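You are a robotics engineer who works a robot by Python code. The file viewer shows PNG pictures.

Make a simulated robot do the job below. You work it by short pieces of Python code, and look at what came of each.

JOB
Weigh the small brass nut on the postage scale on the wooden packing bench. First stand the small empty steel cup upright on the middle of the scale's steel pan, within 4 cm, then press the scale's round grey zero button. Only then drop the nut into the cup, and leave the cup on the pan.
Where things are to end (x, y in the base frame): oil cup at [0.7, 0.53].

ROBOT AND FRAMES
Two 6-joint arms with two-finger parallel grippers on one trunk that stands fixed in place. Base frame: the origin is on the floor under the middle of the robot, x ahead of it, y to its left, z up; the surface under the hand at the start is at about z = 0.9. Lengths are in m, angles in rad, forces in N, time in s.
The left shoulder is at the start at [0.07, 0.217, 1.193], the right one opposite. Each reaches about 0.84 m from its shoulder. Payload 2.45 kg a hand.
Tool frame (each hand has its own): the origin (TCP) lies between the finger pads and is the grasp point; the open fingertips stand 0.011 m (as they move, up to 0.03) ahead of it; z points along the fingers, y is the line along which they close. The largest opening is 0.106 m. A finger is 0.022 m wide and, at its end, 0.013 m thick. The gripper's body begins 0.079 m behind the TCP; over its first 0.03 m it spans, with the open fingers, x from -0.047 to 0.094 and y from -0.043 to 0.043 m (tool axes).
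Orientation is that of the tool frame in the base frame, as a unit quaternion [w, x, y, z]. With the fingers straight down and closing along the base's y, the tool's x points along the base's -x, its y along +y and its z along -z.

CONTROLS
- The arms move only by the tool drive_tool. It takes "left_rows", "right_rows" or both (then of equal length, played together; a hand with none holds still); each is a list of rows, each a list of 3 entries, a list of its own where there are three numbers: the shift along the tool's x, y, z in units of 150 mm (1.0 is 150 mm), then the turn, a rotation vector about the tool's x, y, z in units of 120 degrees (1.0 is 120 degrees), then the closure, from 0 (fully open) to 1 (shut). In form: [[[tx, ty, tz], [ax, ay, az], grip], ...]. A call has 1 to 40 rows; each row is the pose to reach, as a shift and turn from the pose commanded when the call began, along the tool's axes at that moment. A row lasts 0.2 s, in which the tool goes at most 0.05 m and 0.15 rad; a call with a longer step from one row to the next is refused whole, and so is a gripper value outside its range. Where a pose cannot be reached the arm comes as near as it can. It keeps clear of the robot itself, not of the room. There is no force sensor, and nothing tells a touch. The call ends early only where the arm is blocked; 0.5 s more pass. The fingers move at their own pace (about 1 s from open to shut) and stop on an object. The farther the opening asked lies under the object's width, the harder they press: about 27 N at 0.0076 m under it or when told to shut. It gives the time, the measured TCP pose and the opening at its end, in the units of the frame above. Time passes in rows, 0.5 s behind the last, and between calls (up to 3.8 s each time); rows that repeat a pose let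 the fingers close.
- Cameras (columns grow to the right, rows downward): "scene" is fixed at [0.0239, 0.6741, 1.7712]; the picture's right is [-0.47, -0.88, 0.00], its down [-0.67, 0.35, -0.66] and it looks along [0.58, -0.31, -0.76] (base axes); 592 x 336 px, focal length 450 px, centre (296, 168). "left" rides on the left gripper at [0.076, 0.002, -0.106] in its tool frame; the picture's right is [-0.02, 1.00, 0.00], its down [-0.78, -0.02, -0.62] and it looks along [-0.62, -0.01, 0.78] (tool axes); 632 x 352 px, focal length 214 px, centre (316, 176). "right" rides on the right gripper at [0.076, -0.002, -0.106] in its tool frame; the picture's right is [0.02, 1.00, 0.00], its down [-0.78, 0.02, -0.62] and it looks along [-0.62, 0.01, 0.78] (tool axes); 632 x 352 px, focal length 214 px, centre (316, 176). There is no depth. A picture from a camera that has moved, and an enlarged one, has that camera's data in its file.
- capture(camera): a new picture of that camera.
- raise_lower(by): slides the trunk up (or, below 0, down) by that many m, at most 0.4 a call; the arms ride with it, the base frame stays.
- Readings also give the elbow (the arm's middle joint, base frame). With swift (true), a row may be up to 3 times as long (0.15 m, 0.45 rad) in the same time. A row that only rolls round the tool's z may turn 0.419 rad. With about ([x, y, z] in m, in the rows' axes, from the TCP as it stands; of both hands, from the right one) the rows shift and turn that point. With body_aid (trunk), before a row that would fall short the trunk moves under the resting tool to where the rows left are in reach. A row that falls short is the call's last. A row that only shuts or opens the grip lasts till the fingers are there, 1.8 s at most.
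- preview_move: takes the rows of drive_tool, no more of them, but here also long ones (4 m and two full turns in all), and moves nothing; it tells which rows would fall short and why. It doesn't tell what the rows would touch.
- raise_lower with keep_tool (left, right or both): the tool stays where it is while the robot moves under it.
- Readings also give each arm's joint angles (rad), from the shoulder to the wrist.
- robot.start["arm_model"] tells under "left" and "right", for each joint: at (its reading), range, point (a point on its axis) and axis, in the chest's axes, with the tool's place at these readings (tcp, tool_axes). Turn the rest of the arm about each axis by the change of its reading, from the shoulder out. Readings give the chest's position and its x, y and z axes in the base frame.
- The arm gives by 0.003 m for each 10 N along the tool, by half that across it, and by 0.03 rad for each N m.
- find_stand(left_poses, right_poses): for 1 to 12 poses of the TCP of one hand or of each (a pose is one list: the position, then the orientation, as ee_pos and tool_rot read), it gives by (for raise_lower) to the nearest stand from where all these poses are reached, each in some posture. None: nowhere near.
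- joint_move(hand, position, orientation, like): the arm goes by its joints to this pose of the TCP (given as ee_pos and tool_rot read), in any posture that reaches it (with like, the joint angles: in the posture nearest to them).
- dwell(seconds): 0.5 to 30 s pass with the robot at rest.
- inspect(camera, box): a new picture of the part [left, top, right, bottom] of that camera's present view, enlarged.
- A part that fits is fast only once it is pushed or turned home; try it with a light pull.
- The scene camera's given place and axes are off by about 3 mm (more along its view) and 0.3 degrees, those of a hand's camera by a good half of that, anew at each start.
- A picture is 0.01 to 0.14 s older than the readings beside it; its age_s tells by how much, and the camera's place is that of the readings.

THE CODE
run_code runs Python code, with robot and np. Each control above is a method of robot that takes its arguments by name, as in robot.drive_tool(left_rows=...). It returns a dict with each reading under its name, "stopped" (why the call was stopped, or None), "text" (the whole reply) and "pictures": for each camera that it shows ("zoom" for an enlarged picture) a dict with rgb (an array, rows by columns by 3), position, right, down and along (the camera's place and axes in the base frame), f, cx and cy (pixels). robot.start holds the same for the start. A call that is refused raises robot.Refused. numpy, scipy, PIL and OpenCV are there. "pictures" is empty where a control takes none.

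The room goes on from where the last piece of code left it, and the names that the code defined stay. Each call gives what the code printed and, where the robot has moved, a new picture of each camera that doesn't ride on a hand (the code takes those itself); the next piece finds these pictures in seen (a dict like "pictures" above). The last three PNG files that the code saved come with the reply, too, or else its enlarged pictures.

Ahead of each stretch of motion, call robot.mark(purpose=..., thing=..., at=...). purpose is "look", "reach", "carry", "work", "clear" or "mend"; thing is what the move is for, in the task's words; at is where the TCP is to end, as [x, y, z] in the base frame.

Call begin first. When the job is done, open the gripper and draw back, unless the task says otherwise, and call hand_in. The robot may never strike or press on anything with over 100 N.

Request:
begin()

```text
The code runs in /workdir/runs/start0.
t: 0.0
left_ee_pos: [0.3142, 0.3667, 1.2134]
left_tool_rot: [-0.001, 0.001, 1.0, 0.0]
left_grip_width: 0.1061
left_joint angles: [0.511, 2.122, 0.0, 2.058, 2.272, -1.791, 0.419]
left_elbow: [0.0184, 0.4696, 1.3411]
right_ee_pos: [0.6262, 0.0062, 1.1498]
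right_tool_rot: [0.0, 0.0, 1.0, -0.001]
right_grip_width: 0.1061
right_joint angles: [1.817, -0.367, 0.0, 0.113, 0.093, -1.911, 0.387]
right_elbow: [0.3323, -0.1096, 1.2892]
trunk travel left (down, up): [-0.665, 0.275]
chest position: [0.0027, 0.0017, 1.1918]
chest axes: [[1.0, 0.0, -0.0027], [0.0, 1.0, -0.0017], [0.0027, 0.0017, 1.0]]
at 0 s; pictures: scene
```

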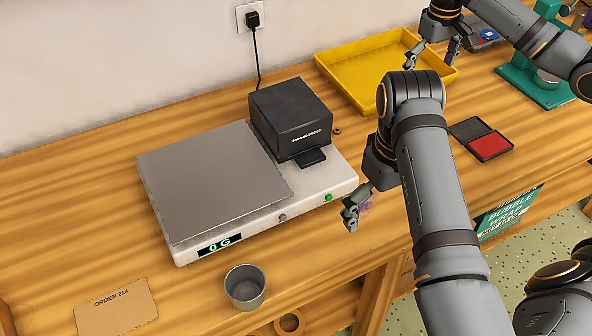

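```python
print(robot.start.keys())
print(robot.start['text'])
print(robot.start['arm_model'])
from PIL import Image
def save(p,name,s=1):
    im=Image.fromarray(p['rgb'].astype(np.uint8))
    if s!=1: im=im.resize((im.width*s,im.height*s),Image.LANCZOS)
    im.save(name)
L0=robot.capture(camera='left')['pictures']['left']
R0=robot.capture(camera='right')['pictures']['right']
S0=robot.capture(camera='scene')['pictures']['scene']
for p in (L0,R0,S0): print({k:v for k,v in p.items() if k!='rgb'})
save(L0,'l.png',2);save(R0,'r.png',2);save(S0,'s.png',3)
```

```text
dict_keys(['stopped', 'text', 't', 'left_ee_pos', 'left_tool_rot', 'left_grip_width', 'left_joint angles', 'left_elbow', 'right_ee_pos', 'right_tool_rot', 'right_grip_width', 'right_joint angles', 'right_elbow', 'trunk travel left (down, up)', 'chest position', 'chest axes', 'pictures', 'arm_model'])
t: 0.0
left_ee_pos: [0.3142, 0.3667, 1.2134]
left_tool_rot: [-0.001, 0.001, 1.0, 0.0]
left_grip_width: 0.1061
left_joint angles: [0.511, 2.122, 0.0, 2.058, 2.272, -1.791, 0.419]
left_elbow: [0.0184, 0.4696, 1.3411]
right_ee_pos: [0.6262, 0.0062, 1.1498]
right_tool_rot: [0.0, 0.0, 1.0, -0.001]
right_grip_width: 0.1061
right_joint angles: [1.817, -0.367, 0.0, 0.113, 0.093, -1.911, 0.387]
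right_elbow: [0.3323, -0.1096, 1.2892]
trunk travel left (down, up): [-0.665, 0.275]
chest position: [0.0027, 0.0017, 1.1918]
chest axes: [[1.0, 0.0, -0.0027], [0.0, 1.0, -0.0017], [0.0027, 0.0017, 1.0]]
{'left': {'at': [0.51173, 2.12145, 0.0, 2.05844, 2.27259, -1.79123, 0.41818], 'range': [[-1.15192, 2.96706], [-0.40143, 2.56563], [0.0, 0.0], [0.03491, 2.51327], [-2.86234, 2.86234], [-2.00713, 0.95993], [-3.00197, 3.00197]], 'point': [[0.0667, 0.1457, 0.0009], [0.0667, 0.2147, 0.001], [0.0438, 0.2907, 0.0418], [0.0159, 0.468, 0.1515], [0.113, 0.449, 0.1931], [0.3081, 0.3614, 0.2414], [0.3083, 0.3617, 0.1864]], 'axis': [[0.0, -1.0, -0.0017], [0.8706, -0.0008, 0.492], [0.0, 0.0, 0.0], [0.4193, 0.5245, -0.741], [-0.8897, 0.3996, -0.2206], [-0.4085, -0.9127, -0.006], [-0.0042, -0.0047, 1.0]], 'slides': [False, False, False, False, False, False, False], 'tcp': [0.309, 0.3624, 0.0244], 'tool_axes': [[-1.0, 0.0026, -0.0042], [0.0026, 1.0, 0.0047], [0.0042, 0.0047, -1.0]]}, 'right': {'at': [1.81724, -0.36687, 0.0, 0.11327, 0.09303, -1.91183, 0.38816], 'range': [[-1.15192, 2.96706], [-0.40143, 2.56563], [0.0, 0.0], [0.03491, 2.51327], [-2.86234, 2.86234], [-2.00713, 0.95993], [-3.00197, 3.00197]], 'point': [[0.0667, -0.1497, 0.0004], [0.0667, -0.2187, 0.0003], [0.1475, -0.1867, 0.0209], [0.3287, -0.1121, 0.0976], [0.4288, -0.0741, 0.1049], [0.6197, 0.0039, 0.1792], [0.6199, 0.004, 0.1242]], 'axis': [[0.0, -1.0, -0.0017], [0.2466, 0.0016, -0.9691], [0.0, 0.0, 0.0], [0.3477, -0.9336, 0.0869], [0.8709, 0.3559, 0.3389], [0.3784, -0.9256, -0.0004], [0.0042, 0.0022, -1.0]], 'slides': [False, False, False, False, False, False, False], 'tcp': [0.6206, 0.0044, -0.0378], 'tool_axes': [[-1.0, 0.0001, -0.0042], [0.0001, 1.0, 0.0022], [0.0042, 0.0022, -1.0]]}}
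{'position': array([0.2384, 0.3687, 1.3188]), 'right': array([0.0248, 0.9997, 0.002 ]), 'down': array([ 0.784 , -0.0207,  0.6205]), 'along': array([ 0.6203, -0.0139, -0.7842]), 'f': 213.6, 'cx': 316.0, 'cy': 176.0, 'age_s': 0.11}
{'position': array([0.5496, 0.0082, 1.2567]), 'right': array([-0.0212,  0.9998, -0.0011]), 'down': array([0.7837, 0.0173, 0.6209]), 'along': array([ 0.6208,  0.0124, -0.7839]), 'f': 213.6, 'cx': 316.0, 'cy': 176.0, 'age_s': 0.108}
{'position': array([0.0239, 0.6741, 1.7712]), 'right': array([-0.4693, -0.8831,  0.    ]), 'down': array([-0.667 ,  0.3544, -0.6554]), 'along': array([ 0.5787, -0.3075, -0.7553]), 'f': 450.3, 'cx': 296.0, 'cy': 168.0, 'age_s': 0.102}
at 0 s; pictures: l.png, r.png, s.png
```

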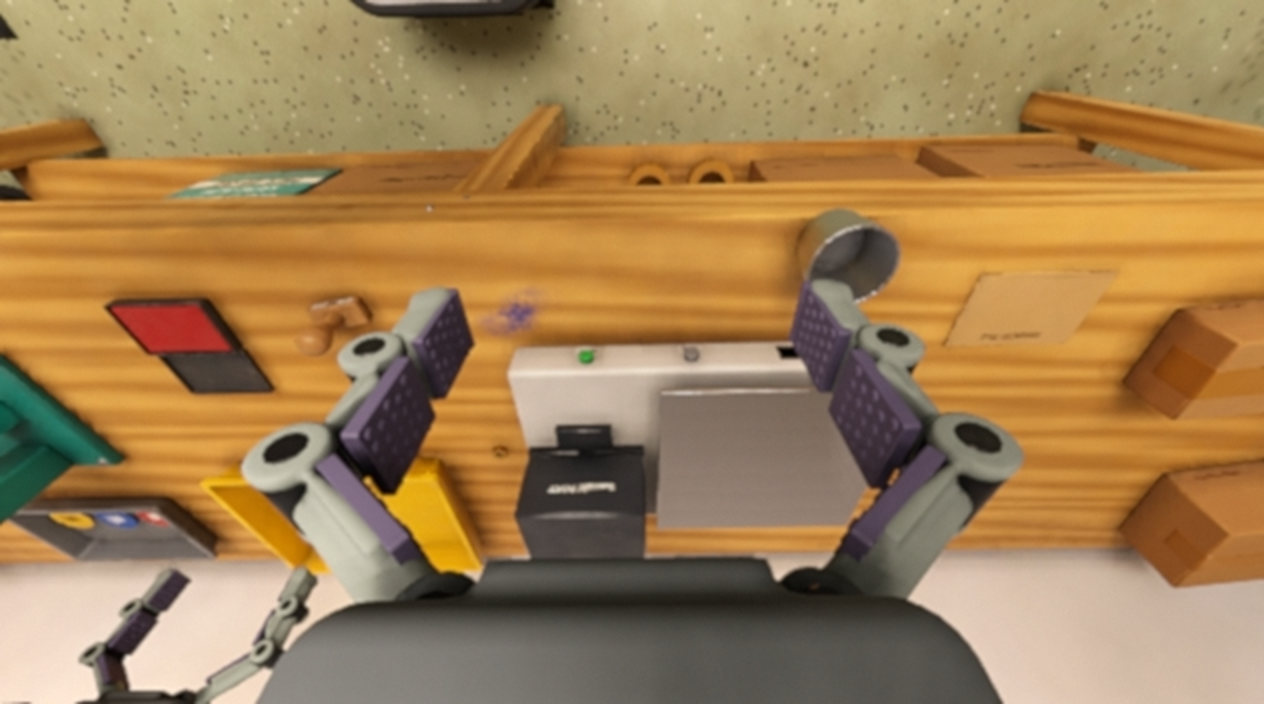

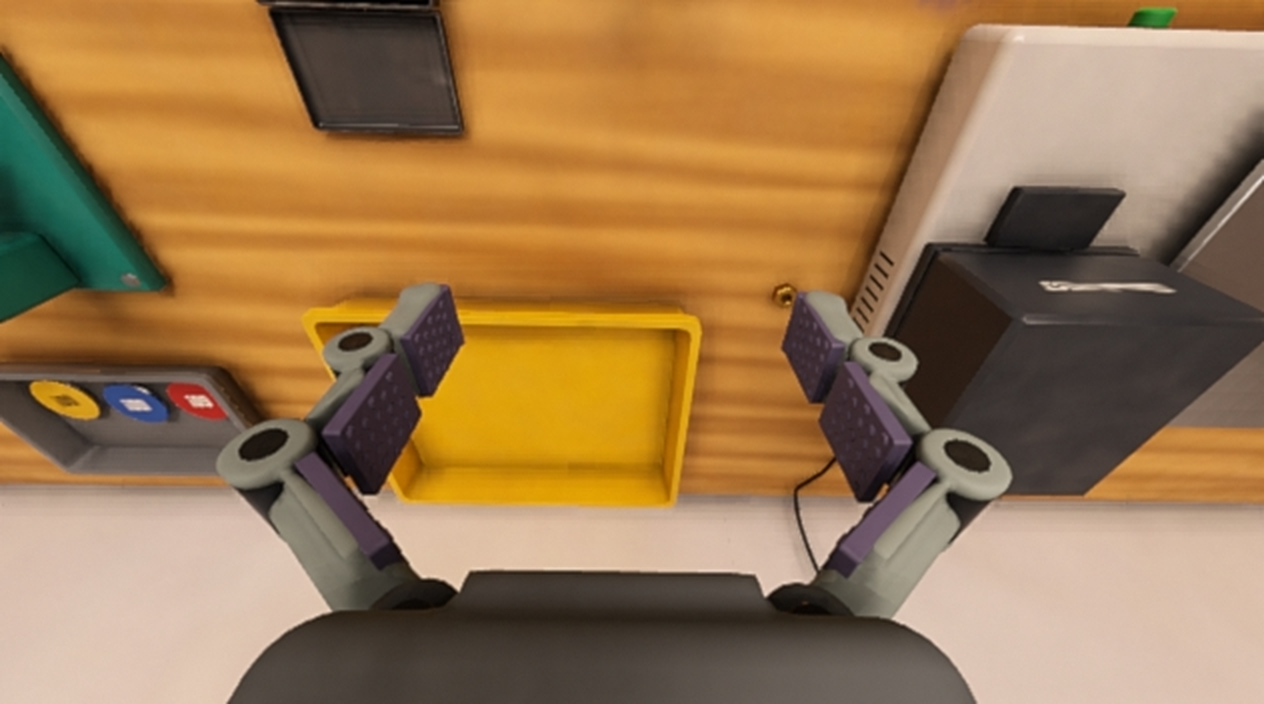

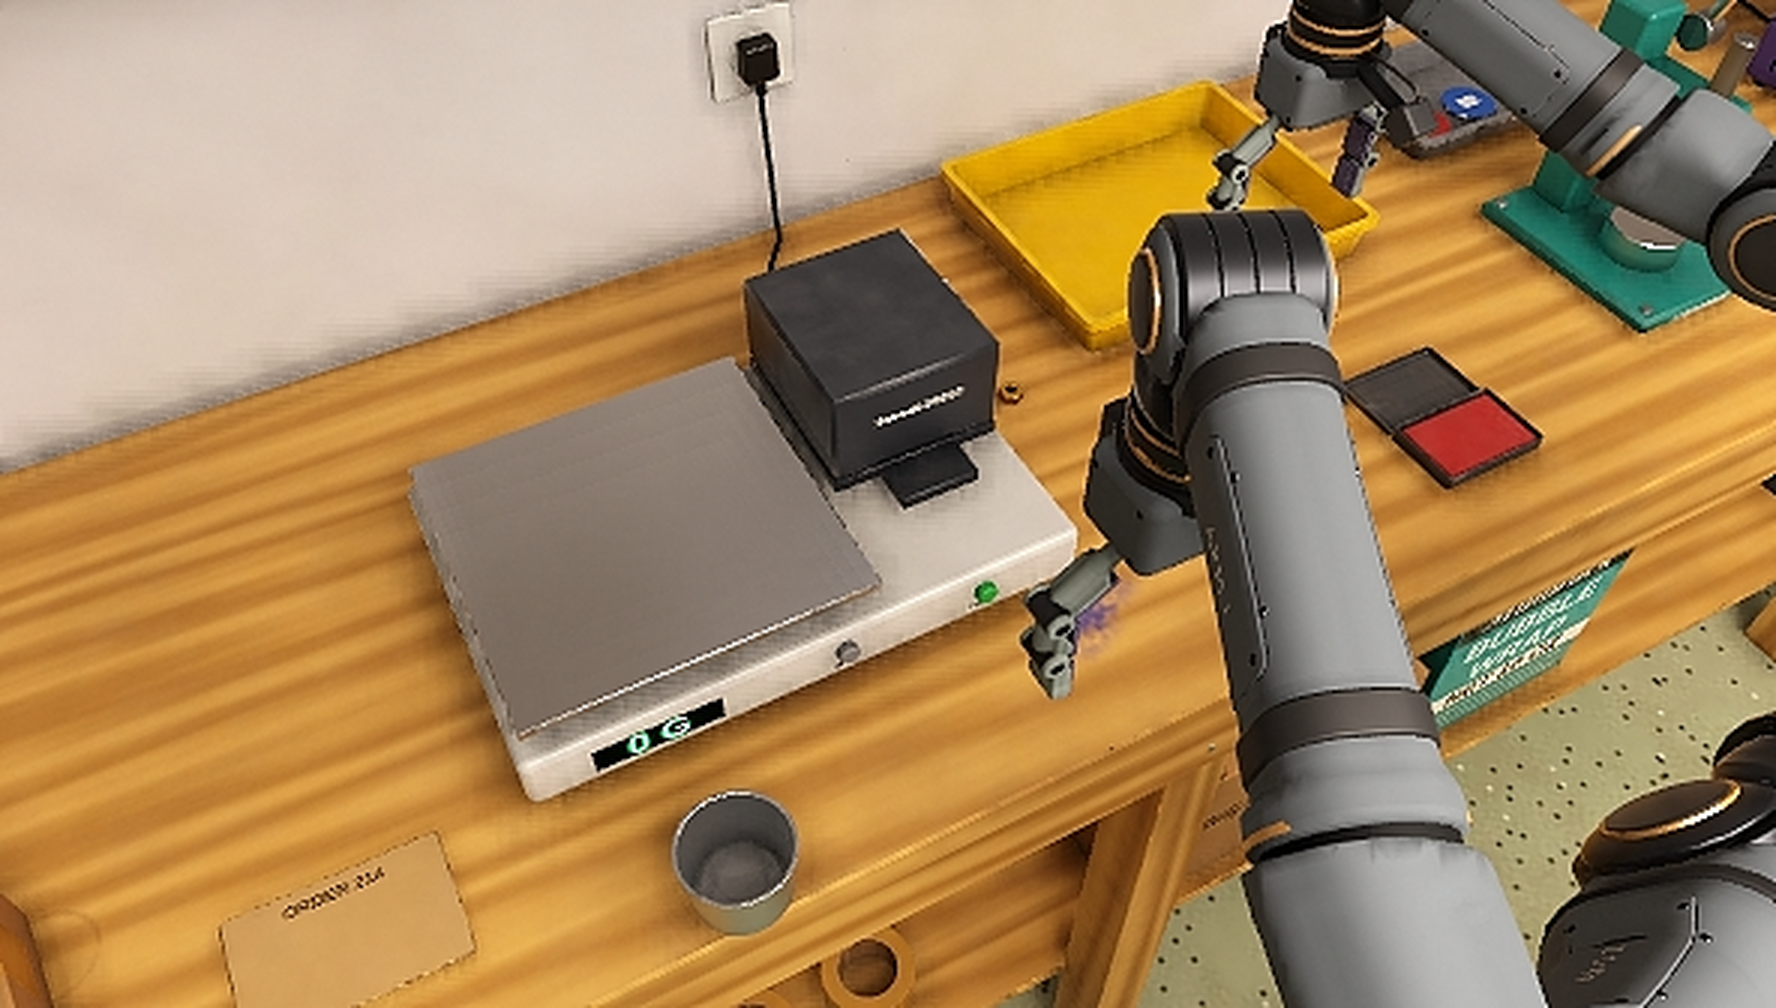

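```python
def insp(cam,box,name):
    r=robot.inspect(camera=cam,box=box); p=r['pictures']['zoom']; save(p,name)
    print(name,p['rgb'].shape,{k:(np.round(v,4).tolist() if hasattr(v,'shape') else v) for k,v in p.items() if k!='rgb'})
    return p
Sc=insp('scene',[200,245,300,325],'a.png')
Sb=insp('scene',[255,170,365,240],'b.png')
Sn=insp('scene',[305,105,375,155],'c.png')
```

```text
a.png (336, 592, 3) {'position': [0.0239, 0.6741, 1.7712], 'right': [-0.4693, -0.8831, 0.0], 'down': [-0.667, 0.3544, -0.6554], 'along': [0.5787, -0.3075, -0.7553], 'f': 1891.1, 'cx': 489.2, 'cy': -323.4, 'age_s': 0.102}
b.png (336, 592, 3) {'position': [0.0239, 0.6741, 1.7712], 'right': [-0.4693, -0.8831, 0.0], 'down': [-0.667, 0.3544, -0.6554], 'along': [0.5787, -0.3075, -0.7553], 'f': 2161.2, 'cx': 228.8, 'cy': -9.6, 'age_s': 0.102}
c.png (336, 592, 3) {'position': [0.0239, 0.6741, 1.7712], 'right': [-0.4693, -0.8831, 0.0], 'down': [-0.667, 0.3544, -0.6554], 'along': [0.5787, -0.3075, -0.7553], 'f': 3025.7, 'cx': 0.3, 'cy': 423.4, 'age_s': 0.102}
at 0 s; pictures: a.png, b.png, c.png
```

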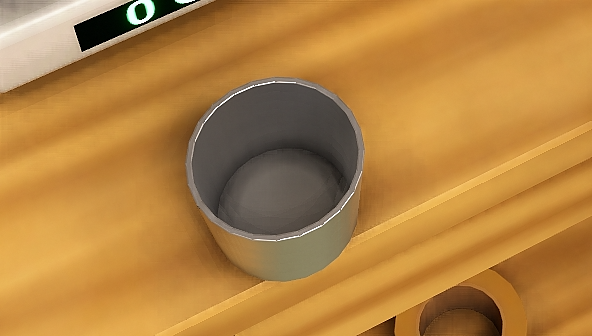

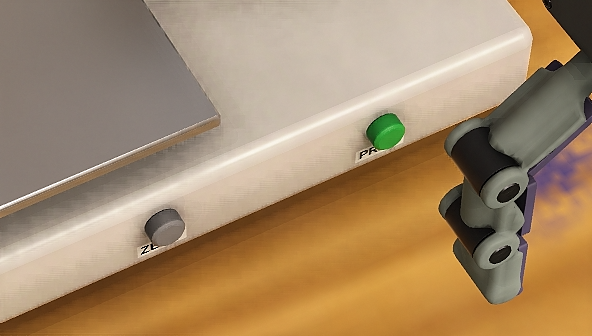

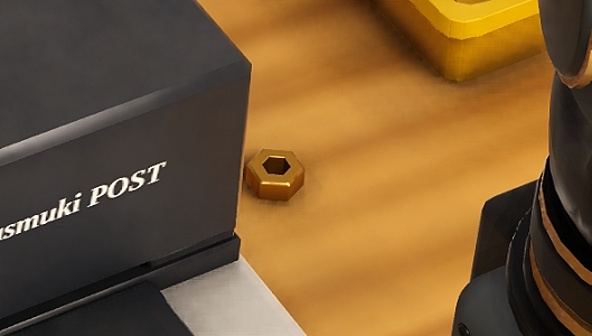

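```python
Lc=insp('left',[380,90,480,165],'a.png')
Lb=insp('left',[240,150,380,240],'b.png')
Rn=insp('right',[360,120,440,175],'c.png')
```

```text
a.png (352, 632, 3) {'position': [0.2384, 0.3687, 1.3188], 'right': [0.0248, 0.9997, 0.002], 'down': [0.784, -0.0207, 0.6205], 'along': [0.6203, -0.0139, -0.7842], 'f': 1002.5, 'cx': -219.0, 'cy': 403.6, 'age_s': 0.11}
b.png (352, 632, 3) {'position': [0.2384, 0.3687, 1.3188], 'right': [0.0248, 0.9997, 0.002], 'down': [0.784, -0.0207, 0.6205], 'along': [0.6203, -0.0139, -0.7842], 'f': 835.4, 'cx': 339.5, 'cy': 101.7, 'age_s': 0.11}
c.png (352, 632, 3) {'position': [0.5496, 0.0082, 1.2567], 'right': [-0.0212, 0.9998, -0.0011], 'down': [0.7837, 0.0173, 0.6209], 'along': [0.6208, 0.0124, -0.7839], 'f': 1367.1, 'cx': -221.6, 'cy': 358.4, 'age_s': 0.108}
at 0 s; pictures: a.png, b.png, c.png
```

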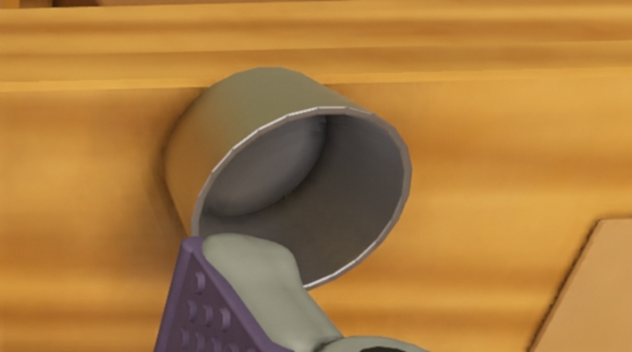

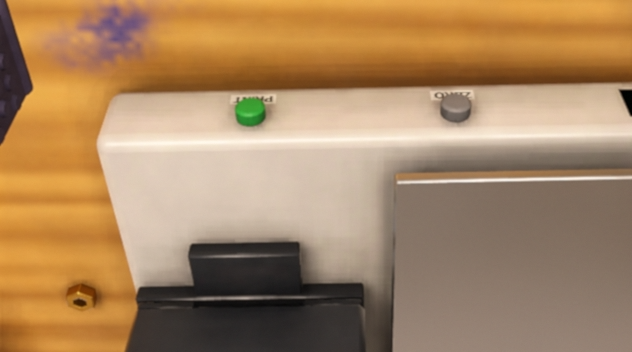

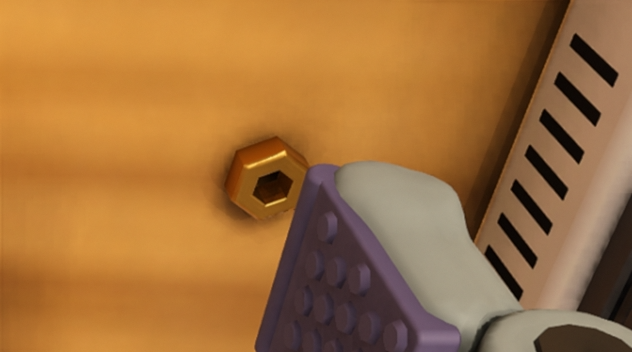

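```python
def ray(p,u,v):
    d=np.array(p['along'])+np.array(p['right'])*(u-p['cx'])/p['f']+np.array(p['down'])*(v-p['cy'])/p['f']
    return np.array(p['position']),d/np.linalg.norm(d)
def tri(*obs):
    A=np.zeros((3,3));b=np.zeros(3);rs=[]
    for p,u,v in obs:
        o,d=ray(p,u,v);M=np.eye(3)-np.outer(d,d);A+=M;b+=M@o;rs.append((o,M))
    x=np.linalg.solve(A,b)
    return np.round(x,4),[round(float(np.linalg.norm(M@(x-o))),4) for o,M in rs]
def onz(p,u,v,z):
    o,d=ray(p,u,v);return np.round(o+d*(z-o[2])/d[2],4)
def proj(p,X):
    d=np.array(X)-p['position'];z=d@p['along']
    return np.array([p['cx']+p['f']*(d@p['right'])/z,p['cy']+p['f']*(d@p['down'])/z])
print('nut top',tri((Sn,276,165),(Rn,273,187),(Lb,80,301)))
print('nut top SR',tri((Sn,276,165),(Rn,273,187)))
print('nut top LR',tri((Lb,80,301),(Rn,273,187)))
print('grey',tri((Sb,167,231),(Lb,456,104)))
print('green',tri((Sb,388,135),(Lb,250,108)))
print('pan corner',tri((Sb,219,116),(Lb,396,181)))
print('pan corners',[tri((S0,*a),(L0,*b)) for a,b in [((879/3,578/3),(661/2,393/2)),((733/3,358/3),(657/2,527/2))]])
Lg=insp('left',[325,165,365,190],'a.png')
Sg=insp('scene',[262,205,302,230],'b.png')
Sp=insp('scene',[125,105,305,275],'c.png')
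```

```text
nut top (array([0.7559, 0.1573, 0.9082]), [0.0006, 0.0018, 0.0018])
nut top SR (array([0.7565, 0.158 , 0.9085]), [0.0009, 0.0009])
nut top LR (array([0.7555, 0.157 , 0.909 ]), [0.0017, 0.0017])
grey (array([0.5448, 0.4298, 0.9368]), [0.0007, 0.0007])
green (array([0.5473, 0.3086, 0.9332]), [0.0004, 0.0004])
pan corner (array([0.5633, 0.3926, 0.9811]), [0.0004, 0.0004])
pan corners [(array([0.5684, 0.3924, 0.9782]), [0.0018, 0.0018]), (array([0.8365, 0.3919, 0.9823]), [0.0004, 0.0004])]
a.png (352, 632, 3) {'position': [0.2384, 0.3687, 1.3188], 'right': [0.0248, 0.9997, 0.002], 'down': [0.784, -0.0207, 0.6205], 'along': [0.6203, -0.0139, -0.7842], 'f': 3007.5, 'cx': -92.3, 'cy': 154.9, 'age_s': 0.11}
b.png (336, 592, 3) {'position': [0.0239, 0.6741, 1.7712], 'right': [-0.4693, -0.8831, 0.0], 'down': [-0.667, 0.3544, -0.6554], 'along': [0.5787, -0.3075, -0.7553], 'f': 6051.5, 'cx': 484.2, 'cy': -497.3, 'age_s': 0.102}
c.png (336, 592, 3) {'position': [0.0239, 0.6741, 1.7712], 'right': [-0.4693, -0.8831, 0.0], 'down': [-0.667, 0.3544, -0.6554], 'along': [0.5787, -0.3075, -0.7553], 'f': 889.9, 'cx': 456.1, 'cy': 124.5, 'age_s': 0.102}
at 0 s; pictures: a.png, b.png, c.png
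```

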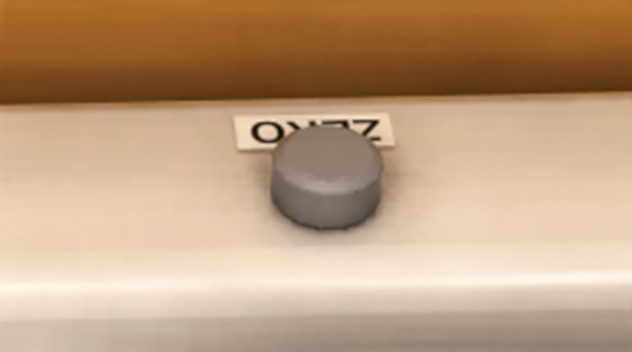

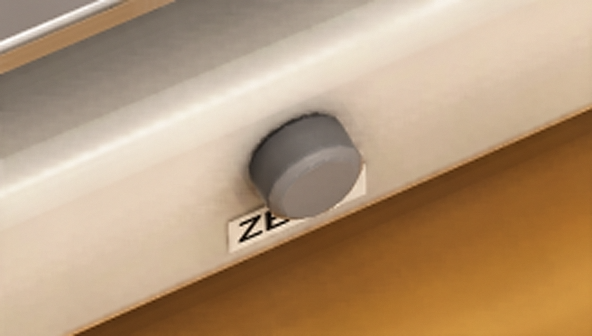

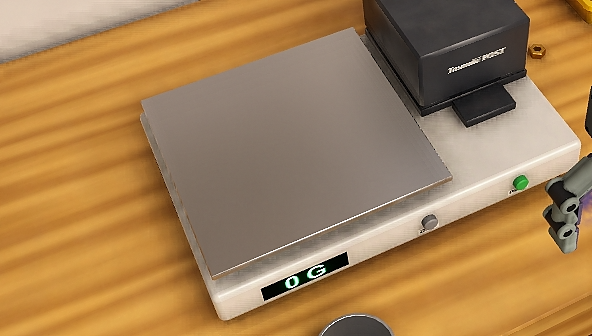

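```python
print('button face',tri((Lg,327,158),(Sg,315,183)))
print('button base',tri((Lg,326,195),(Sg,300,147)))
print('label corners',tri((Lg,389,113),(Sg,229,252)),tri((Lg,234,116),(Sg,366,193)),tri((Lg,395,146),(Sg,228,220)))
for z in (0.978,0.981):
    C=[onz(Sp,*uv,z) for uv in [(141,100),(353,27),(452,176),(212,277)]]
    print(C,np.mean(C,0))
# cup rim
import cv2
from scipy.optimize import least_squares
def fitcirc(obs,x0):
    def res(x):
        r=[]
        for p,pts in obs:
            for u,v in pts:
                o,d=ray(p,u,v);X=o+d*(x[2]-o[2])/d[2]
                r.append(np.hypot(X[0]-x[0],X[1]-x[1])-x[3])
        return r
    s=least_squares(res,x0);return np.round(s.x,4),np.round(s.fun,4)
print(fitcirc([(Sc,[(276,77),(187,165),(364,150),(270,241),(220,101),(335,98),(212,222),(335,214)]),(Lc,[(330,106),(412,175),(306,289),(193,225),(375,116),(258,130),(380,244),(217,166)])],[0.42,0.6,0.97,0.04]))
print('bench front edge',[onz(Sc,*uv,0.9) for uv in [(160,333),(590,122)]],[onz(Lc,*uv,0.9) for uv in [(0,92),(630,68)]])
print('cup bottom',[onz(Sc,*uv,0.9) for uv in [(285,281),(232,262),(340,256)]],[onz(Lc,*uv,0.9) for uv in [(265,68),(165,160),(205,90)]])
print('scale base', [onz(Rn,*uv,0.9) for uv in [(568,0),(470,240)]], [onz(Lb,*uv,0.9) for uv in [(115,95),(630,84)]])
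Lp=insp('left',[320,165,450,275],'a.png')
Rp=insp('right',[330,0,632,260],'b.png')
```

```text
button face (array([0.5436, 0.4298, 0.9368]), [0.0005, 0.0005])
button base (array([0.5493, 0.4296, 0.9396]), [0.0007, 0.0007])
label corners (array([0.5506, 0.443 , 0.9163]), [0.0005, 0.0005]) (array([0.5508, 0.4169, 0.9158]), [0.0005, 0.0005]) (array([0.5507, 0.4428, 0.9254]), [0.0007, 0.0007])
[array([0.8451, 0.6692, 0.978 ]), array([0.8434, 0.3909, 0.978 ]), array([0.5661, 0.3912, 0.978 ]), array([0.5662, 0.67  , 0.978 ])] [0.7052   0.530325 0.978   ]
[array([0.8419, 0.6692, 0.981 ]), array([0.8403, 0.392 , 0.981 ]), array([0.5641, 0.3923, 0.981 ]), array([0.5641, 0.67  , 0.981 ])] [0.7026   0.530875 0.981   ]
(array([0.4303, 0.5705, 0.9586, 0.0413]), array([ 0.0016, -0.    , -0.0003, -0.0012,  0.0003, -0.0006, -0.0003,
       -0.0017,  0.0013,  0.0008, -0.0014, -0.0005,  0.0006,  0.0008,
       -0.    ,  0.0005]))
bench front edge [array([0.4041, 0.6468, 0.9   ]), array([0.4037, 0.4145, 0.9   ])] [array([0.4022, 0.4591, 0.9   ]), array([0.3986, 0.7238, 0.9   ])]
cup bottom [array([0.3997, 0.5848, 0.9   ]), array([0.4204, 0.6035, 0.9   ]), array([0.3987, 0.5563, 0.9   ])] [array([0.3947, 0.5697, 0.9   ]), array([0.4353, 0.5364, 0.9   ]), array([0.4036, 0.5467, 0.9   ])]
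scale base [array([0.7014, 0.2286, 0.9   ]), array([0.7803, 0.2281, 0.9   ])] [array([0.5605, 0.2189, 0.9   ]), array([0.5603, 0.5444, 0.9   ])]
a.png (352, 632, 3) {'position': [0.2384, 0.3687, 1.3188], 'right': [0.0248, 0.9997, 0.002], 'down': [0.784, -0.0207, 0.6205], 'along': [0.6203, -0.0139, -0.7842], 'f': 683.5, 'cx': 95.2, 'cy': 35.2, 'age_s': 0.11}
b.png (352, 632, 3) {'position': [0.5496, 0.0082, 1.2567], 'right': [-0.0212, 0.9998, -0.0011], 'down': [0.7837, 0.0173, 0.6209], 'along': [0.6208, 0.0124, -0.7839], 'f': 289.2, 'cx': 204.2, 'cy': 238.3, 'age_s': 0.108}
at 0 s; pictures: a.png, b.png
```

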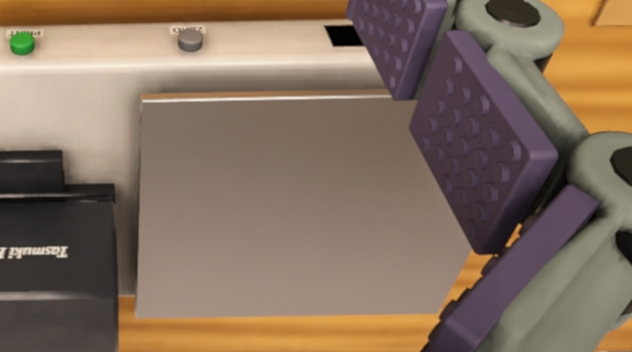

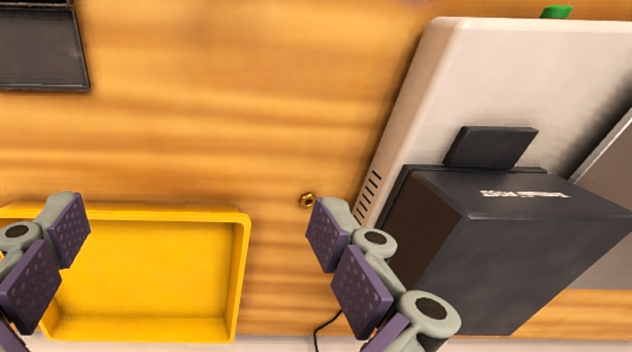

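```python
from scipy.spatial.transform import Rotation as Rot, Slerp
def q2R(q): return Rot.from_quat([q[1],q[2],q[3],q[0]]).as_matrix()
def R2q(R):
    q=Rot.from_matrix(R).as_quat(); return [float(q[3]),float(q[0]),float(q[1]),float(q[2])]
Rdown=np.diag([-1.,1,-1])
def ori(tilt,az):
    return Rot.from_euler('z',az,degrees=True).as_matrix()@Rot.from_euler('y',-tilt,degrees=True).as_matrix()@Rdown
print(ori(30,0))
AM=robot.start['arm_model']['left']
chest_p=np.array(robot.start['chest position']);chest_R=np.array(robot.start['chest axes']).T
def fk(q,pts=False):
    R=np.eye(3);t=np.zeros(3);P=[]
    for i in range(7):
        a=np.array(AM['axis'][i]);p=np.array(AM['point'][i])
        P.append(chest_p+chest_R@(R@p+t))
        if np.linalg.norm(a)<.5: continue
        Ri=Rot.from_rotvec(a/np.linalg.norm(a)*(q[i]-AM['at'][i])).as_matrix()
        t=R@(p-Ri@p)+t;R=R@Ri
    pos=chest_p+chest_R@(R@np.array(AM['tcp'])+t);Rt=chest_R@R@np.array(AM['tool_axes']).T
    return (pos,Rt,np.array(P)) if pts else (pos,Rt)
print(fk(AM['at']))
idx=[0,1,3,4,5,6];rng=np.array(AM['range'])
def ik(pos,R,q0):
    def f(x):
        q=np.zeros(7);q[idx]=x;p,Rr=fk(q)
        return np.r_[p-pos,0.3*Rot.from_matrix(Rr@R.T).as_rotvec()]
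    s=least_squares(f,np.clip(np.array(q0)[idx],rng[idx,0]+1e-4,rng[idx,1]-1e-4),bounds=(rng[idx,0],rng[idx,1]))
    q=np.zeros(7);q[idx]=s.x;return q,np.linalg.norm(s.fun)
q=np.array(AM['at'])
for name,pos,t,az in [('precup',[0.39,0.55,1.02],33,26),('cup',[0.43,0.5705,0.94],33,26),('lift',[0.45,0.57,1.06],33,26),('overpan',[0.703,0.531,1.05],33,26),('pan',[0.703,0.531,1.02],33,26),('back',[0.6,0.49,1.1],35,20),('prebtn',[0.49,0.43,0.965],45,0),('btn',[0.52,0.43,0.955],45,0),('mid',[0.55,0.25,1.08],35,0),('prenut',[0.71,0.157,1.0],27,0),('nut',[0.745,0.157,0.925],27,0),('up',[0.70,0.17,1.1],27,0),('overcup',[0.69,0.524,1.06],30,26)]:
    q,e=ik(np.array(pos),ori(t,az),q);print(name,np.round(q,2),round(e,4),'elbow',np.round(fk(q,True)[2][3],3),'wrist',np.round(fk(q,True)[2][5],3))
Lf=insp('left',[150,130,260,260],'a.png')
Lf2=insp('left',[380,130,490,260],'b.png')
Sf=insp('scene',[325,150,395,240],'c.png')
```

```text
[[-0.8660254  0.         0.5      ]
 [ 0.         1.         0.       ]
 [-0.5        0.        -0.8660254]]
(array([0.31176588, 0.36414148, 1.21474962]), array([[-1.00001134,  0.00261269,  0.0015    ],
       [ 0.00259286,  1.00000799,  0.003     ],
       [-0.00150442,  0.00299298, -1.00001933]]))
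precup [ 0.1   1.57  0.    1.77  1.25 -1.44  0.69] 0.1137 elbow [0.099 0.514 1.195] wrist [0.419 0.48  1.228]
cup [-0.21  1.57  0.    1.67  1.19 -1.03  0.71] 0.0779 elbow [0.098 0.514 1.186] wrist [0.415 0.513 1.12 ]
lift [ 0.2   1.57  0.    1.65  1.3  -1.39  0.55] 0.0611 elbow [0.098 0.514 1.198] wrist [0.416 0.517 1.263]
overpan [ 1.16  0.51  0.    0.84  0.18 -1.46  0.07] 0.0 elbow [0.319 0.362 1.115] wrist [0.597 0.479 1.232]
pan [ 1.09  0.52  0.    0.85  0.2  -1.41  0.08] 0.0 elbow [0.313 0.363 1.099] wrist [0.597 0.479 1.202]
back [ 0.79  0.78  0.    1.57  0.58 -1.77  0.25] 0.0 elbow [0.241 0.426 1.064] wrist [0.483 0.447 1.278]
prebtn [-0.23  1.57  0.    2.02  0.98 -0.78  0.72] 0.0569 elbow [0.098 0.514 1.186] wrist [0.394 0.402 1.118]
btn [-0.25  1.57  0.    1.97  1.   -0.69  0.68] 0.0298 elbow [0.098 0.514 1.185] wrist [0.397 0.417 1.107]
mid [-0.19  2.57  0.    2.17  1.81 -0.32  0.88] 0.042 elbow [0.146 0.378 1.431] wrist [0.4   0.293 1.249]
prenut [-0.56  2.57  0.    1.88  0.33  0.11  2.3 ] 0.1982 elbow [0.227 0.378 1.388] wrist [0.463 0.34  1.171]
nut [-0.74  2.57  0.    1.79  1.26  0.15  1.34] 0.2251 elbow [0.26  0.378 1.356] wrist [0.474 0.356 1.114]
up [-0.36  2.57  0.    1.88 -0.23  0.26  2.89] 0.1865 elbow [0.186 0.378 1.415] wrist [0.46  0.34  1.248]
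overcup [-1.03  2.57  0.    0.73 -0.16  0.81  3.  ] 0.0437 elbow [0.298 0.378 1.296] wrist [0.585 0.52  1.244]
a.png (352, 632, 3) {'position': [0.2384, 0.3687, 1.3188], 'right': [0.0248, 0.9997, 0.002], 'down': [0.784, -0.0207, 0.6205], 'along': [0.6203, -0.0139, -0.7842], 'f': 578.4, 'cx': 616.6, 'cy': 124.6, 'age_s': 0.11}
b.png (352, 632, 3) {'position': [0.2384, 0.3687, 1.3188], 'right': [0.0248, 0.9997, 0.002], 'down': [0.784, -0.0207, 0.6205], 'along': [0.6203, -0.0139, -0.7842], 'f': 578.4, 'cx': -6.2, 'cy': 124.6, 'age_s': 0.11}
c.png (336, 592, 3) {'position': [0.0239, 0.6741, 1.7712], 'right': [-0.4693, -0.8831, 0.0], 'down': [-0.667, 0.3544, -0.6554], 'along': [0.5787, -0.3075, -0.7553], 'f': 1681.0, 'cx': 57.1, 'cy': 67.2, 'age_s': 0.102}
at 0 s; pictures: a.png, b.png, c.png
```

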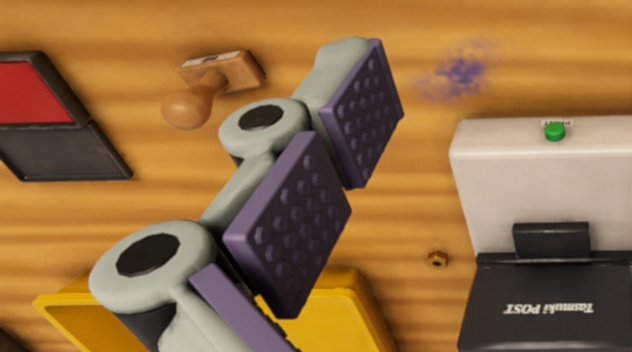

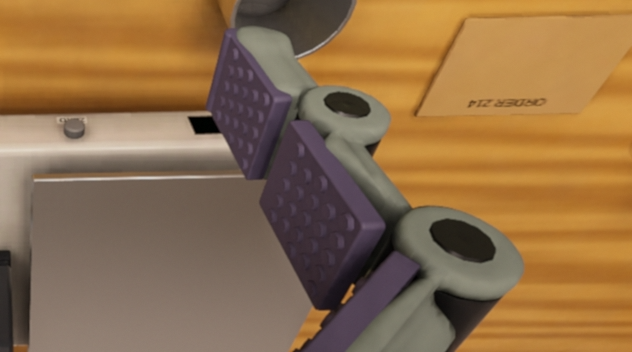

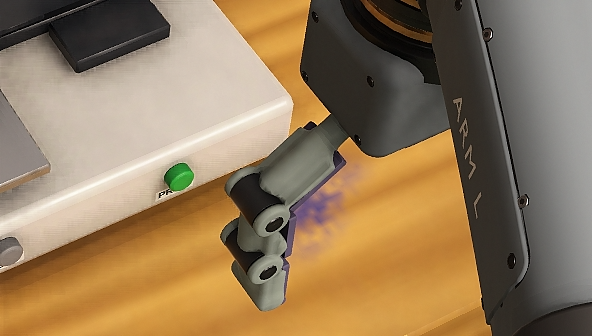

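```python
def ik2(pos,R,dz=0,q0=(0.5,0.6,0,1.5,0.5,-1.2,0.3)):
    return ik(np.array(pos)-[0,0,dz],R,q0)
for dz in (0,0.08,0.14):
    print('dz',dz)
    for name,pos,t,az in [('cup',[0.43,0.5705,0.94],33,45),('cup',[0.43,0.5705,0.94],33,60),('cup',[0.43,0.5705,0.94],33,80),('lift',[0.45,0.565,1.05],33,60),('lift',[0.45,0.565,1.05],33,80),('pan',[0.703,0.531,1.02],33,30),('pan',[0.703,0.531,1.02],33,45),('back',[0.6,0.49,1.1],35,25),('prebtn',[0.50,0.43,0.965],38,0),('prebtn',[0.50,0.42,0.965],38,20),('mid',[0.55,0.25,1.08],35,0),('nut',[0.745,0.157,0.925],27,0),('nut',[0.745,0.157,0.925],33,0),('up',[0.70,0.17,1.1],30,0),('overcup',[0.69,0.524,1.06],30,26)]:
        q,e=ik2(pos,ori(t,az),dz);print('  ',name,t,az,np.round(q,2),round(e,4))
# finger pad geometry in the tool frame
P0=np.array(robot.start['left_ee_pos']);Rt0=q2R(robot.start['left_tool_rot'])
def on_tool_y(p,u,v,y,P,R):
    o,d=ray(p,u,v);o=R.T@(o-P);d=R.T@d;return np.round(o+d*(y-o[1])/d[1],4)
print([on_tool_y(Lf,*uv,-0.0535,P0,Rt0) for uv in [(381,40),(404,115),(364,187),(333,112)]])
print([on_tool_y(Lf2,*uv,0.0535,P0,Rt0) for uv in [(226,30),(206,106),(247,178),(277,100)]])
print('printer top',[tri((S0,*a),(R0,*b)) for a,b in [((999/3,345/3),(1022/2,321/2))]])
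print('printer top',[onz(S0,u/3,v/3,1.075) for u,v in [(999,345),(900,230),(745,280),(835,400)]])
print('tray',tri((S0,1092/3,333/3),(R0,700/2,318/2)))
```

```text
dz 0
   cup 33 45 [-0.22  1.57  0.    1.79  0.99 -1.19  1.19] 0.0558
   cup 33 60 [-0.22  1.57  0.    1.83  0.93 -1.32  1.47] 0.0331
   cup 33 80 [-0.2   1.57  0.    1.85  0.94 -1.47  1.77] 0.0004
   lift 33 60 [ 0.12  1.57  0.    1.84  1.05 -1.57  1.29] 0.0203
   lift 33 80 [ 0.37  1.19  0.    1.81  0.65 -1.98  1.37] 0.0
   pan 33 30 [ 1.1   0.5   0.    0.85  0.15 -1.41  0.16] 0.0
   pan 33 45 [ 1.15  0.43  0.    0.77 -0.06 -1.43  0.42] 0.0
   back 35 25 [ 0.8   0.74  0.    1.57  0.49 -1.8   0.31] 0.0
   prebtn 38 0 [-0.16  1.57  0.    1.97  1.18 -0.88  0.55] 0.0341
   prebtn 38 20 [-0.18  1.57  0.    2.13  0.88 -1.07  1.11] 0.0089
   mid 35 0 [ 0.59  0.29  0.    2.1   0.35 -2.01  0.17] 0.0192
   nut 27 0 [ 0.98 -0.11  0.    0.89 -0.1  -1.4   0.07] 0.0
   nut 33 0 [ 0.87 -0.12  0.    1.04 -0.12 -1.34  0.06] 0.0
   up 30 0 [ 1.08 -0.11  0.    1.28 -0.1  -1.84  0.03] 0.0
   overcup 30 26 [ 1.16  0.52  0.    0.87  0.18 -1.55  0.07] 0.0
dz 0.08
   cup 33 45 [-0.48  1.57  0.    1.77  0.83 -0.93  1.37] 0.0326
   cup 33 60 [-0.46  1.57  0.    1.82  0.81 -1.09  1.62] 0.0112
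   cup 33 80 [-0.09  1.1   0.    1.76  0.52 -1.57  1.57] 0.0
   lift 33 60 [-0.12  1.57  0.    1.84  0.97 -1.38  1.42] 0.0205
   lift 33 80 [ 0.15  1.19  0.    1.81  0.64 -1.8   1.48] 0.0
   pan 33 30 [ 0.97  0.49  0.    0.81  0.18 -1.26  0.18] 0.0
   pan 33 45 [ 1.03  0.43  0.    0.73 -0.04 -1.28  0.47] 0.0
   back 35 25 [ 0.58  0.78  0.    1.61  0.54 -1.62  0.38] 0.0
   prebtn 38 0 [-0.42  1.57  0.    1.94  0.97 -0.62  0.69] 0.014
   prebtn 38 20 [-0.22  1.18  0.    2.06  0.61 -1.11  0.93] 0.0
   mid 35 0 [ 0.41  0.21  0.    2.11  0.22 -1.89  0.12] 0.0
   nut 27 0 [ 0.93 -0.11  0.    0.73 -0.1  -1.19  0.09] 0.0
   nut 33 0 [ 0.81 -0.11  0.    0.9  -0.12 -1.14  0.08] 0.0
   up 30 0 [ 0.9  -0.12  0.    1.33 -0.11 -1.71  0.03] 0.0
   overcup 30 26 [ 1.    0.52  0.    0.89  0.24 -1.42  0.11] 0.0
dz 0.14
   cup 33 45 [-0.65  1.57  0.    1.75  0.7  -0.76  1.52] 0.0041
   cup 33 60 [-0.32  1.18  0.    1.74  0.54 -1.16  1.4 ] 0.0
   cup 33 80 [-0.07  0.9   0.    1.65  0.33 -1.49  1.49] 0.0
   lift 33 60 [-0.3   1.57  0.    1.83  0.89 -1.21  1.52] 0.0103
   lift 33 80 [ 0.07  1.07  0.    1.77  0.51 -1.71  1.48] 0.0
   pan 33 30 [ 0.93  0.47  0.    0.69  0.17 -1.1   0.18] 0.0
   pan 33 45 [ 1.01  0.41  0.    0.59 -0.05 -1.12  0.5 ] 0.0
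   back 35 25 [ 0.45  0.76  0.    1.6   0.52 -1.48  0.41] 0.0
   prebtn 38 0 [-0.35  1.2   0.    1.88  0.85 -0.72  0.44] 0.0
   prebtn 38 20 [-0.21  0.89  0.    1.96  0.43 -1.09  0.75] 0.0
   mid 35 0 [ 0.26  0.2   0.    2.08  0.19 -1.72  0.1 ] 0.0
   nut 27 0 [ 0.99 -0.1   0.    0.43 -0.11 -0.95  0.11] 0.0
   nut 33 0 [ 0.83 -0.11  0.    0.68 -0.13 -0.94  0.1 ] 0.0
   up 30 0 [ 0.79 -0.11  0.    1.32 -0.11 -1.59  0.03] 0.0
   overcup 30 26 [ 0.92  0.51  0.    0.84  0.25 -1.29  0.11] 0.0
[array([ 0.0099, -0.0535,  0.0108]), array([-0.0115, -0.0535,  0.0105]), array([-0.0094, -0.0535, -0.0174]), array([ 0.0106, -0.0535, -0.0174])]
[array([0.0097, 0.0535, 0.0113]), array([-0.0121,  0.0535,  0.0116]), array([-0.0099,  0.0535, -0.0168]), array([ 0.0112,  0.0535, -0.0178])]
printer top [(array([0.6784, 0.2292, 1.0567]), [0.002, 0.002])]
printer top [array([0.659 , 0.2411, 1.075 ]), array([0.8179, 0.2409, 1.075 ]), array([0.8195, 0.3804, 1.075 ]), array([0.6644, 0.3776, 1.075 ])]
tray (array([0.7591, 0.0725, 0.939 ]), [0.0017, 0.0017])
at 0 s; pictures: none, as the robot has not moved
```

```python
DZ=0.13
Rg=ori(31,78)
cupc=np.array([0.4303,0.5705,0.941])
G=cupc-0.007*Rg[:,2]
PG=G-0.085*Rg[:,2]
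qpg,e=ik2(PG,Rg,DZ);print(PG,np.round(qpg,2),e)
qg,e=ik2(G,Rg,DZ);print(G,np.round(qg,2),e)
q0=np.array(AM['at'])
for s in np.linspace(0,1,9):
    p,R,P=fk(q0+(qpg-q0)*s,True);print(np.round(p+[0,0,DZ],3),'z',np.round(R[:,2],2),'elbow',np.round(P[3]+[0,0,DZ],3),'wrist',np.round(P[5]+[0,0,DZ],3))
poses=[list(PG)+R2q(Rg),list(G)+R2q(Rg),[0.45,0.565,1.05]+R2q(ori(31,72)),[0.70,0.529,1.027]+R2q(ori(31,32)),[0.52,0.43,0.96]+R2q(ori(36,10)),[0.745,0.157,0.925]+R2q(ori(30,0))]
poses=[[float(x) for x in p] for p in poses]
print(robot.find_stand(left_poses=poses)['text'])
for pos,t,az in [([0.43,0.567,1.0],31,78),([0.45,0.565,1.05],31,72),([0.5,0.555,1.06],31,62),([0.6,0.545,1.06],31,45),([0.70,0.529,1.027],31,32)]:
    q,e=ik2(pos,ori(t,az),DZ);print(pos,np.round(q,2),round(e,4))
```

```text
[0.42044842 0.52415194 1.01985939] [-0.15  1.24  0.    1.94  0.68 -1.62  1.7 ] 1.168066340273869e-08
[0.42955042 0.56697352 0.94700017] [-0.09  0.99  0.    1.69  0.45 -1.49  1.49] 7.312402569412584e-11
[0.312 0.364 1.345] z [ 0.  0. -1.] elbow [0.019 0.47  1.472] wrist [0.311 0.364 1.562]
[0.344 0.391 1.312] z [ 0.03  0.07 -1.  ] elbow [0.043 0.485 1.45 ] wrist [0.338 0.377 1.528]
[0.373 0.417 1.276] z [ 0.05  0.13 -0.99] elbow [0.064 0.498 1.423] wrist [0.361 0.388 1.491]
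[0.397 0.44  1.237] z [ 0.07  0.19 -0.98] elbow [0.081 0.507 1.393] wrist [0.381 0.398 1.449]
[0.415 0.461 1.195] z [ 0.09  0.25 -0.96] elbow [0.093 0.512 1.36 ] wrist [0.395 0.406 1.404]
[0.428 0.48  1.152] z [ 0.11  0.31 -0.94] elbow [0.099 0.514 1.326] wrist [0.405 0.412 1.356]
[0.433 0.497 1.107] z [ 0.11  0.37 -0.92] elbow [0.1   0.512 1.29 ] wrist [0.408 0.415 1.307]
[0.43  0.512 1.063] z [ 0.11  0.44 -0.89] elbow [0.095 0.507 1.256] wrist [0.406 0.416 1.256]
[0.42  0.524 1.02 ] z [ 0.11  0.5  -0.86] elbow [0.085 0.498 1.223] wrist [0.397 0.415 1.206]
by: None
[0.43, 0.567, 1.0] [-0.12  1.19  0.    1.78  0.64 -1.53  1.58] 0.0
[0.45, 0.565, 1.05] [-0.05  1.3   0.    1.8   0.75 -1.53  1.49] 0.0
[0.5, 0.555, 1.06] [ 0.21  1.    0.    1.7   0.52 -1.63  1.11] 0.0
[0.6, 0.545, 1.06] [ 0.57  0.68  0.    1.35  0.3  -1.52  0.58] 0.0
[0.7, 0.529, 1.027] [ 0.97  0.47  0.    0.7   0.15 -1.18  0.22] 0.0
at 0 s; pictures: scene
```

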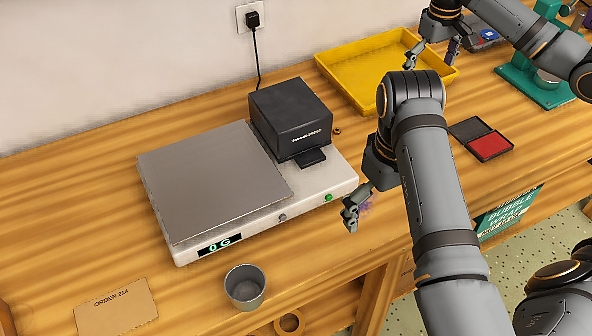

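```python
for p in poses:
    print(np.round(p,3),robot.find_stand(left_poses=[p])['text'])
```

```text
[ 0.42   0.524  1.02   0.208 -0.606  0.749  0.168] by: -0.1
[ 0.43   0.567  0.947  0.208 -0.606  0.749  0.168] by: 0.1
[ 0.45   0.565  1.05   0.216 -0.566  0.78   0.157] by: 0.0
[ 0.7    0.529  1.027  0.257 -0.266  0.926  0.074] by: None
[ 0.52   0.43   0.96   0.308 -0.083  0.947  0.027] by: 0.1
[0.745 0.157 0.925 0.259 0.    0.966 0.   ] by: -0.1
at 0 s; pictures: scene
```

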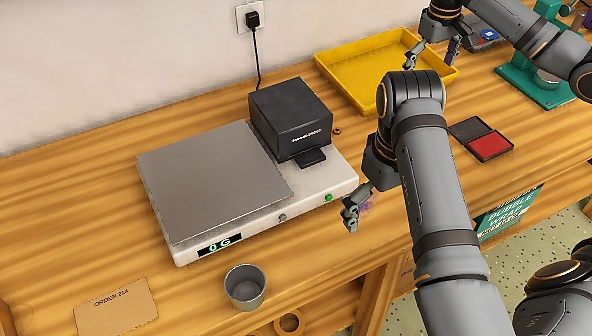

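```python
def fl(p,R): return [float(x) for x in p]+R2q(R)
for t in (31,36,41,46,55):
    print(t,[ (az,robot.find_stand(left_poses=[fl([0.70,0.529,1.027],ori(t,az))])['text']) for az in (10,30,45)])
def mkrow(P,R,p,Rn,g):
    return [[float(x) for x in R.T@(np.array(p)-P)/0.15],[float(x) for x in Rot.from_matrix(R.T@Rn).as_rotvec()/np.radians(120)],float(g)]
for p,R in [([0.70,0.529,1.027],ori(31,32)),([0.70,0.529,1.027],ori(40,30)),(G,Rg)]:
    print(robot.preview_move(left_rows=[mkrow(P0,Rt0,p,R,0)])['text'])
```

```text
31 [(10, 'by: None'), (30, 'by: None'), (45, 'by: None')]
36 [(10, 'by: 0.0'), (30, 'by: 0.0'), (45, 'by: 0.0')]
41 [(10, 'by: 0.0'), (30, 'by: 0.0'), (45, 'by: 0.0')]
46 [(10, 'by: 0.0'), (30, 'by: 0.0'), (45, 'by: 0.0')]
55 [(10, 'by: 0.0'), (30, 'by: 0.0'), (45, 'by: 0.0')]
left hand would fall short: row 1 (row 1: joint 2 at its end (1 is at the shoulder); short by 0.079 m and 0.122 rad; another posture of the arm reaches the last pose; with body_aid the robot looks for a place from which the rows are in reach)
left hand would fall short: row 1 (row 1: joint 2 at its end (1 is at the shoulder); short by 0.034 m and 0.07 rad; another posture of the arm reaches the last pose; with body_aid the robot looks for a place from which the rows are in reach)
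left hand would fall short: row 1 (row 1: joint 5 at its end (1 is at the shoulder); short by 0.313 m and 1.292 rad; the last pose is in reach with the trunk moved by 0.05 m; with body_aid the robot looks for a place from which the rows are in reach)
at 0 s; pictures: scene
```

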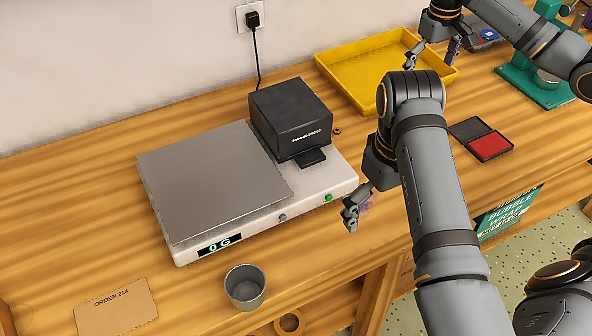

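```python
T=36
for DZ in (0.12,0.15):
  for az0 in (80,90):
    Rg=ori(T,az0);G=cupc-0.007*Rg[:,2];PG=G-0.08*Rg[:,2]
    print(DZ,az0)
    for pos,t,az in [(PG,T,az0),(G,T,az0),([0.435,0.567,1.0],T,az0-2),([0.46,0.56,1.045],T,az0-10),([0.51,0.555,1.06],T,az0-22),([0.6,0.545,1.06],T,45),([0.70,0.529,1.027],T,35),([0.50,0.425,0.97],36,12),([0.525,0.428,0.95],36,12),([0.745,0.157,0.925],34,0)]:
        q,e=ik2(pos,ori(t,az),DZ);print('   ',np.round(pos,3),np.round(q,2),round(e,4))
Rg=ori(T,88);G=cupc-0.007*Rg[:,2];PG=G-0.08*Rg[:,2]
print(robot.find_stand(left_poses=[fl(PG,Rg),fl(G,Rg),fl([0.46,0.56,1.045],ori(T,78)),fl([0.70,0.529,1.027],ori(T,35)),fl([0.52,0.43,0.955],ori(36,12)),fl([0.745,0.157,0.925],ori(34,0))])['text'])
```

```text
0.12 80
    [0.421 0.52  1.011] [-0.08  1.07  0.    1.96  0.44 -1.75  1.64] 0.0
    [0.43  0.566 0.947] [-0.08  0.95  0.    1.73  0.32 -1.55  1.53] 0.0
    [0.435 0.567 1.   ] [-0.09  1.13  0.    1.81  0.49 -1.59  1.57] 0.0
    [0.46  0.56  1.045] [-0.01  1.2   0.    1.84  0.58 -1.58  1.44] 0.0
    [0.51  0.555 1.06 ] [ 0.19  1.01  0.    1.74  0.48 -1.57  1.08] 0.0
    [0.6   0.545 1.06 ] [ 0.52  0.7   0.    1.43  0.27 -1.48  0.63] 0.0
    [0.7   0.529 1.027] [ 0.87  0.47  0.    0.86  0.11 -1.18  0.32] 0.0
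    [0.5   0.425 0.97 ] [-0.26  1.14  0.    1.97  0.69 -0.98  0.71] 0.0
    [0.525 0.428 0.95 ] [-0.1   0.88  0.    1.84  0.6  -1.07  0.48] 0.0
    [0.745 0.157 0.925] [ 0.8  -0.11  0.    0.79 -0.13 -1.    0.09] 0.0
0.12 90
    [0.43  0.519 1.011] [ 0.09  0.84  0.    1.85  0.22 -1.92  1.58] 0.0
    [0.43  0.566 0.947] [ 0.04  0.83  0.    1.65  0.2  -1.68  1.56] 0.0
    [0.435 0.567 1.   ] [ 0.06  0.96  0.    1.74  0.33 -1.76  1.56] 0.0
    [0.46  0.56  1.045] [ 0.14  0.99  0.    1.78  0.38 -1.78  1.42] 0.0
    [0.51  0.555 1.06 ] [ 0.3   0.86  0.    1.69  0.29 -1.71  1.12] 0.0
    [0.6   0.545 1.06 ] [ 0.52  0.7   0.    1.43  0.27 -1.48  0.63] 0.0
    [0.7   0.529 1.027] [ 0.87  0.47  0.    0.86  0.11 -1.18  0.32] 0.0
    [0.5   0.425 0.97 ] [-0.26  1.14  0.    1.97  0.69 -0.98  0.71] 0.0
    [0.525 0.428 0.95 ] [-0.1   0.88  0.    1.84  0.6  -1.07  0.48] 0.0
    [0.745 0.157 0.925] [ 0.8  -0.11  0.    0.79 -0.13 -1.    0.09] 0.0
0.15 80
    [0.421 0.52  1.011] [-0.1   0.96  0.    1.92  0.33 -1.72  1.6 ] 0.0
    [0.43  0.566 0.947] [-0.07  0.86  0.    1.66  0.23 -1.5   1.49] 0.0
    [0.435 0.567 1.   ] [-0.08  1.02  0.    1.76  0.39 -1.56  1.52] 0.0
    [0.46  0.56  1.045] [-0.03  1.1   0.    1.81  0.49 -1.56  1.41] 0.0
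    [0.51  0.555 1.06 ] [ 0.15  0.96  0.    1.71  0.42 -1.51  1.08] 0.0
    [0.6   0.545 1.06 ] [ 0.48  0.68  0.    1.4   0.25 -1.41  0.64] 0.0
    [0.7   0.529 1.027] [ 0.86  0.46  0.    0.79  0.1  -1.1   0.33] 0.0
    [0.5   0.425 0.97 ] [-0.24  0.99  0.    1.91  0.61 -0.99  0.6 ] 0.0
    [0.525 0.428 0.95 ] [-0.1   0.79  0.    1.78  0.55 -1.03  0.42] 0.0
    [0.745 0.157 0.925] [ 0.82 -0.1   0.    0.66 -0.13 -0.89  0.11] 0.0
0.15 90
    [0.43  0.519 1.011] [ 0.07  0.78  0.    1.81  0.15 -1.86  1.57] 0.0
    [0.43  0.566 0.947] [ 0.04  0.76  0.    1.59  0.13 -1.62  1.55] 0.0
    [0.435 0.567 1.   ] [ 0.05  0.88  0.    1.69  0.26 -1.7   1.55] 0.0
    [0.46  0.56  1.045] [ 0.11  0.93  0.    1.74  0.32 -1.72  1.42] 0.0
    [0.51  0.555 1.06 ] [ 0.25  0.83  0.    1.66  0.25 -1.65  1.14] 0.0
    [0.6   0.545 1.06 ] [ 0.48  0.68  0.    1.4   0.25 -1.41  0.64] 0.0
    [0.7   0.529 1.027] [ 0.86  0.46  0.    0.79  0.1  -1.1   0.33] 0.0
    [0.5   0.425 0.97 ] [-0.24  0.99  0.    1.91  0.61 -0.99  0.6 ] 0.0
    [0.525 0.428 0.95 ] [-0.1   0.79  0.    1.78  0.55 -1.03  0.42] 0.0
    [0.745 0.157 0.925] [ 0.82 -0.1   0.    0.66 -0.13 -0.89  0.11] 0.0
by: 0.1
at 0 s; pictures: scene
```

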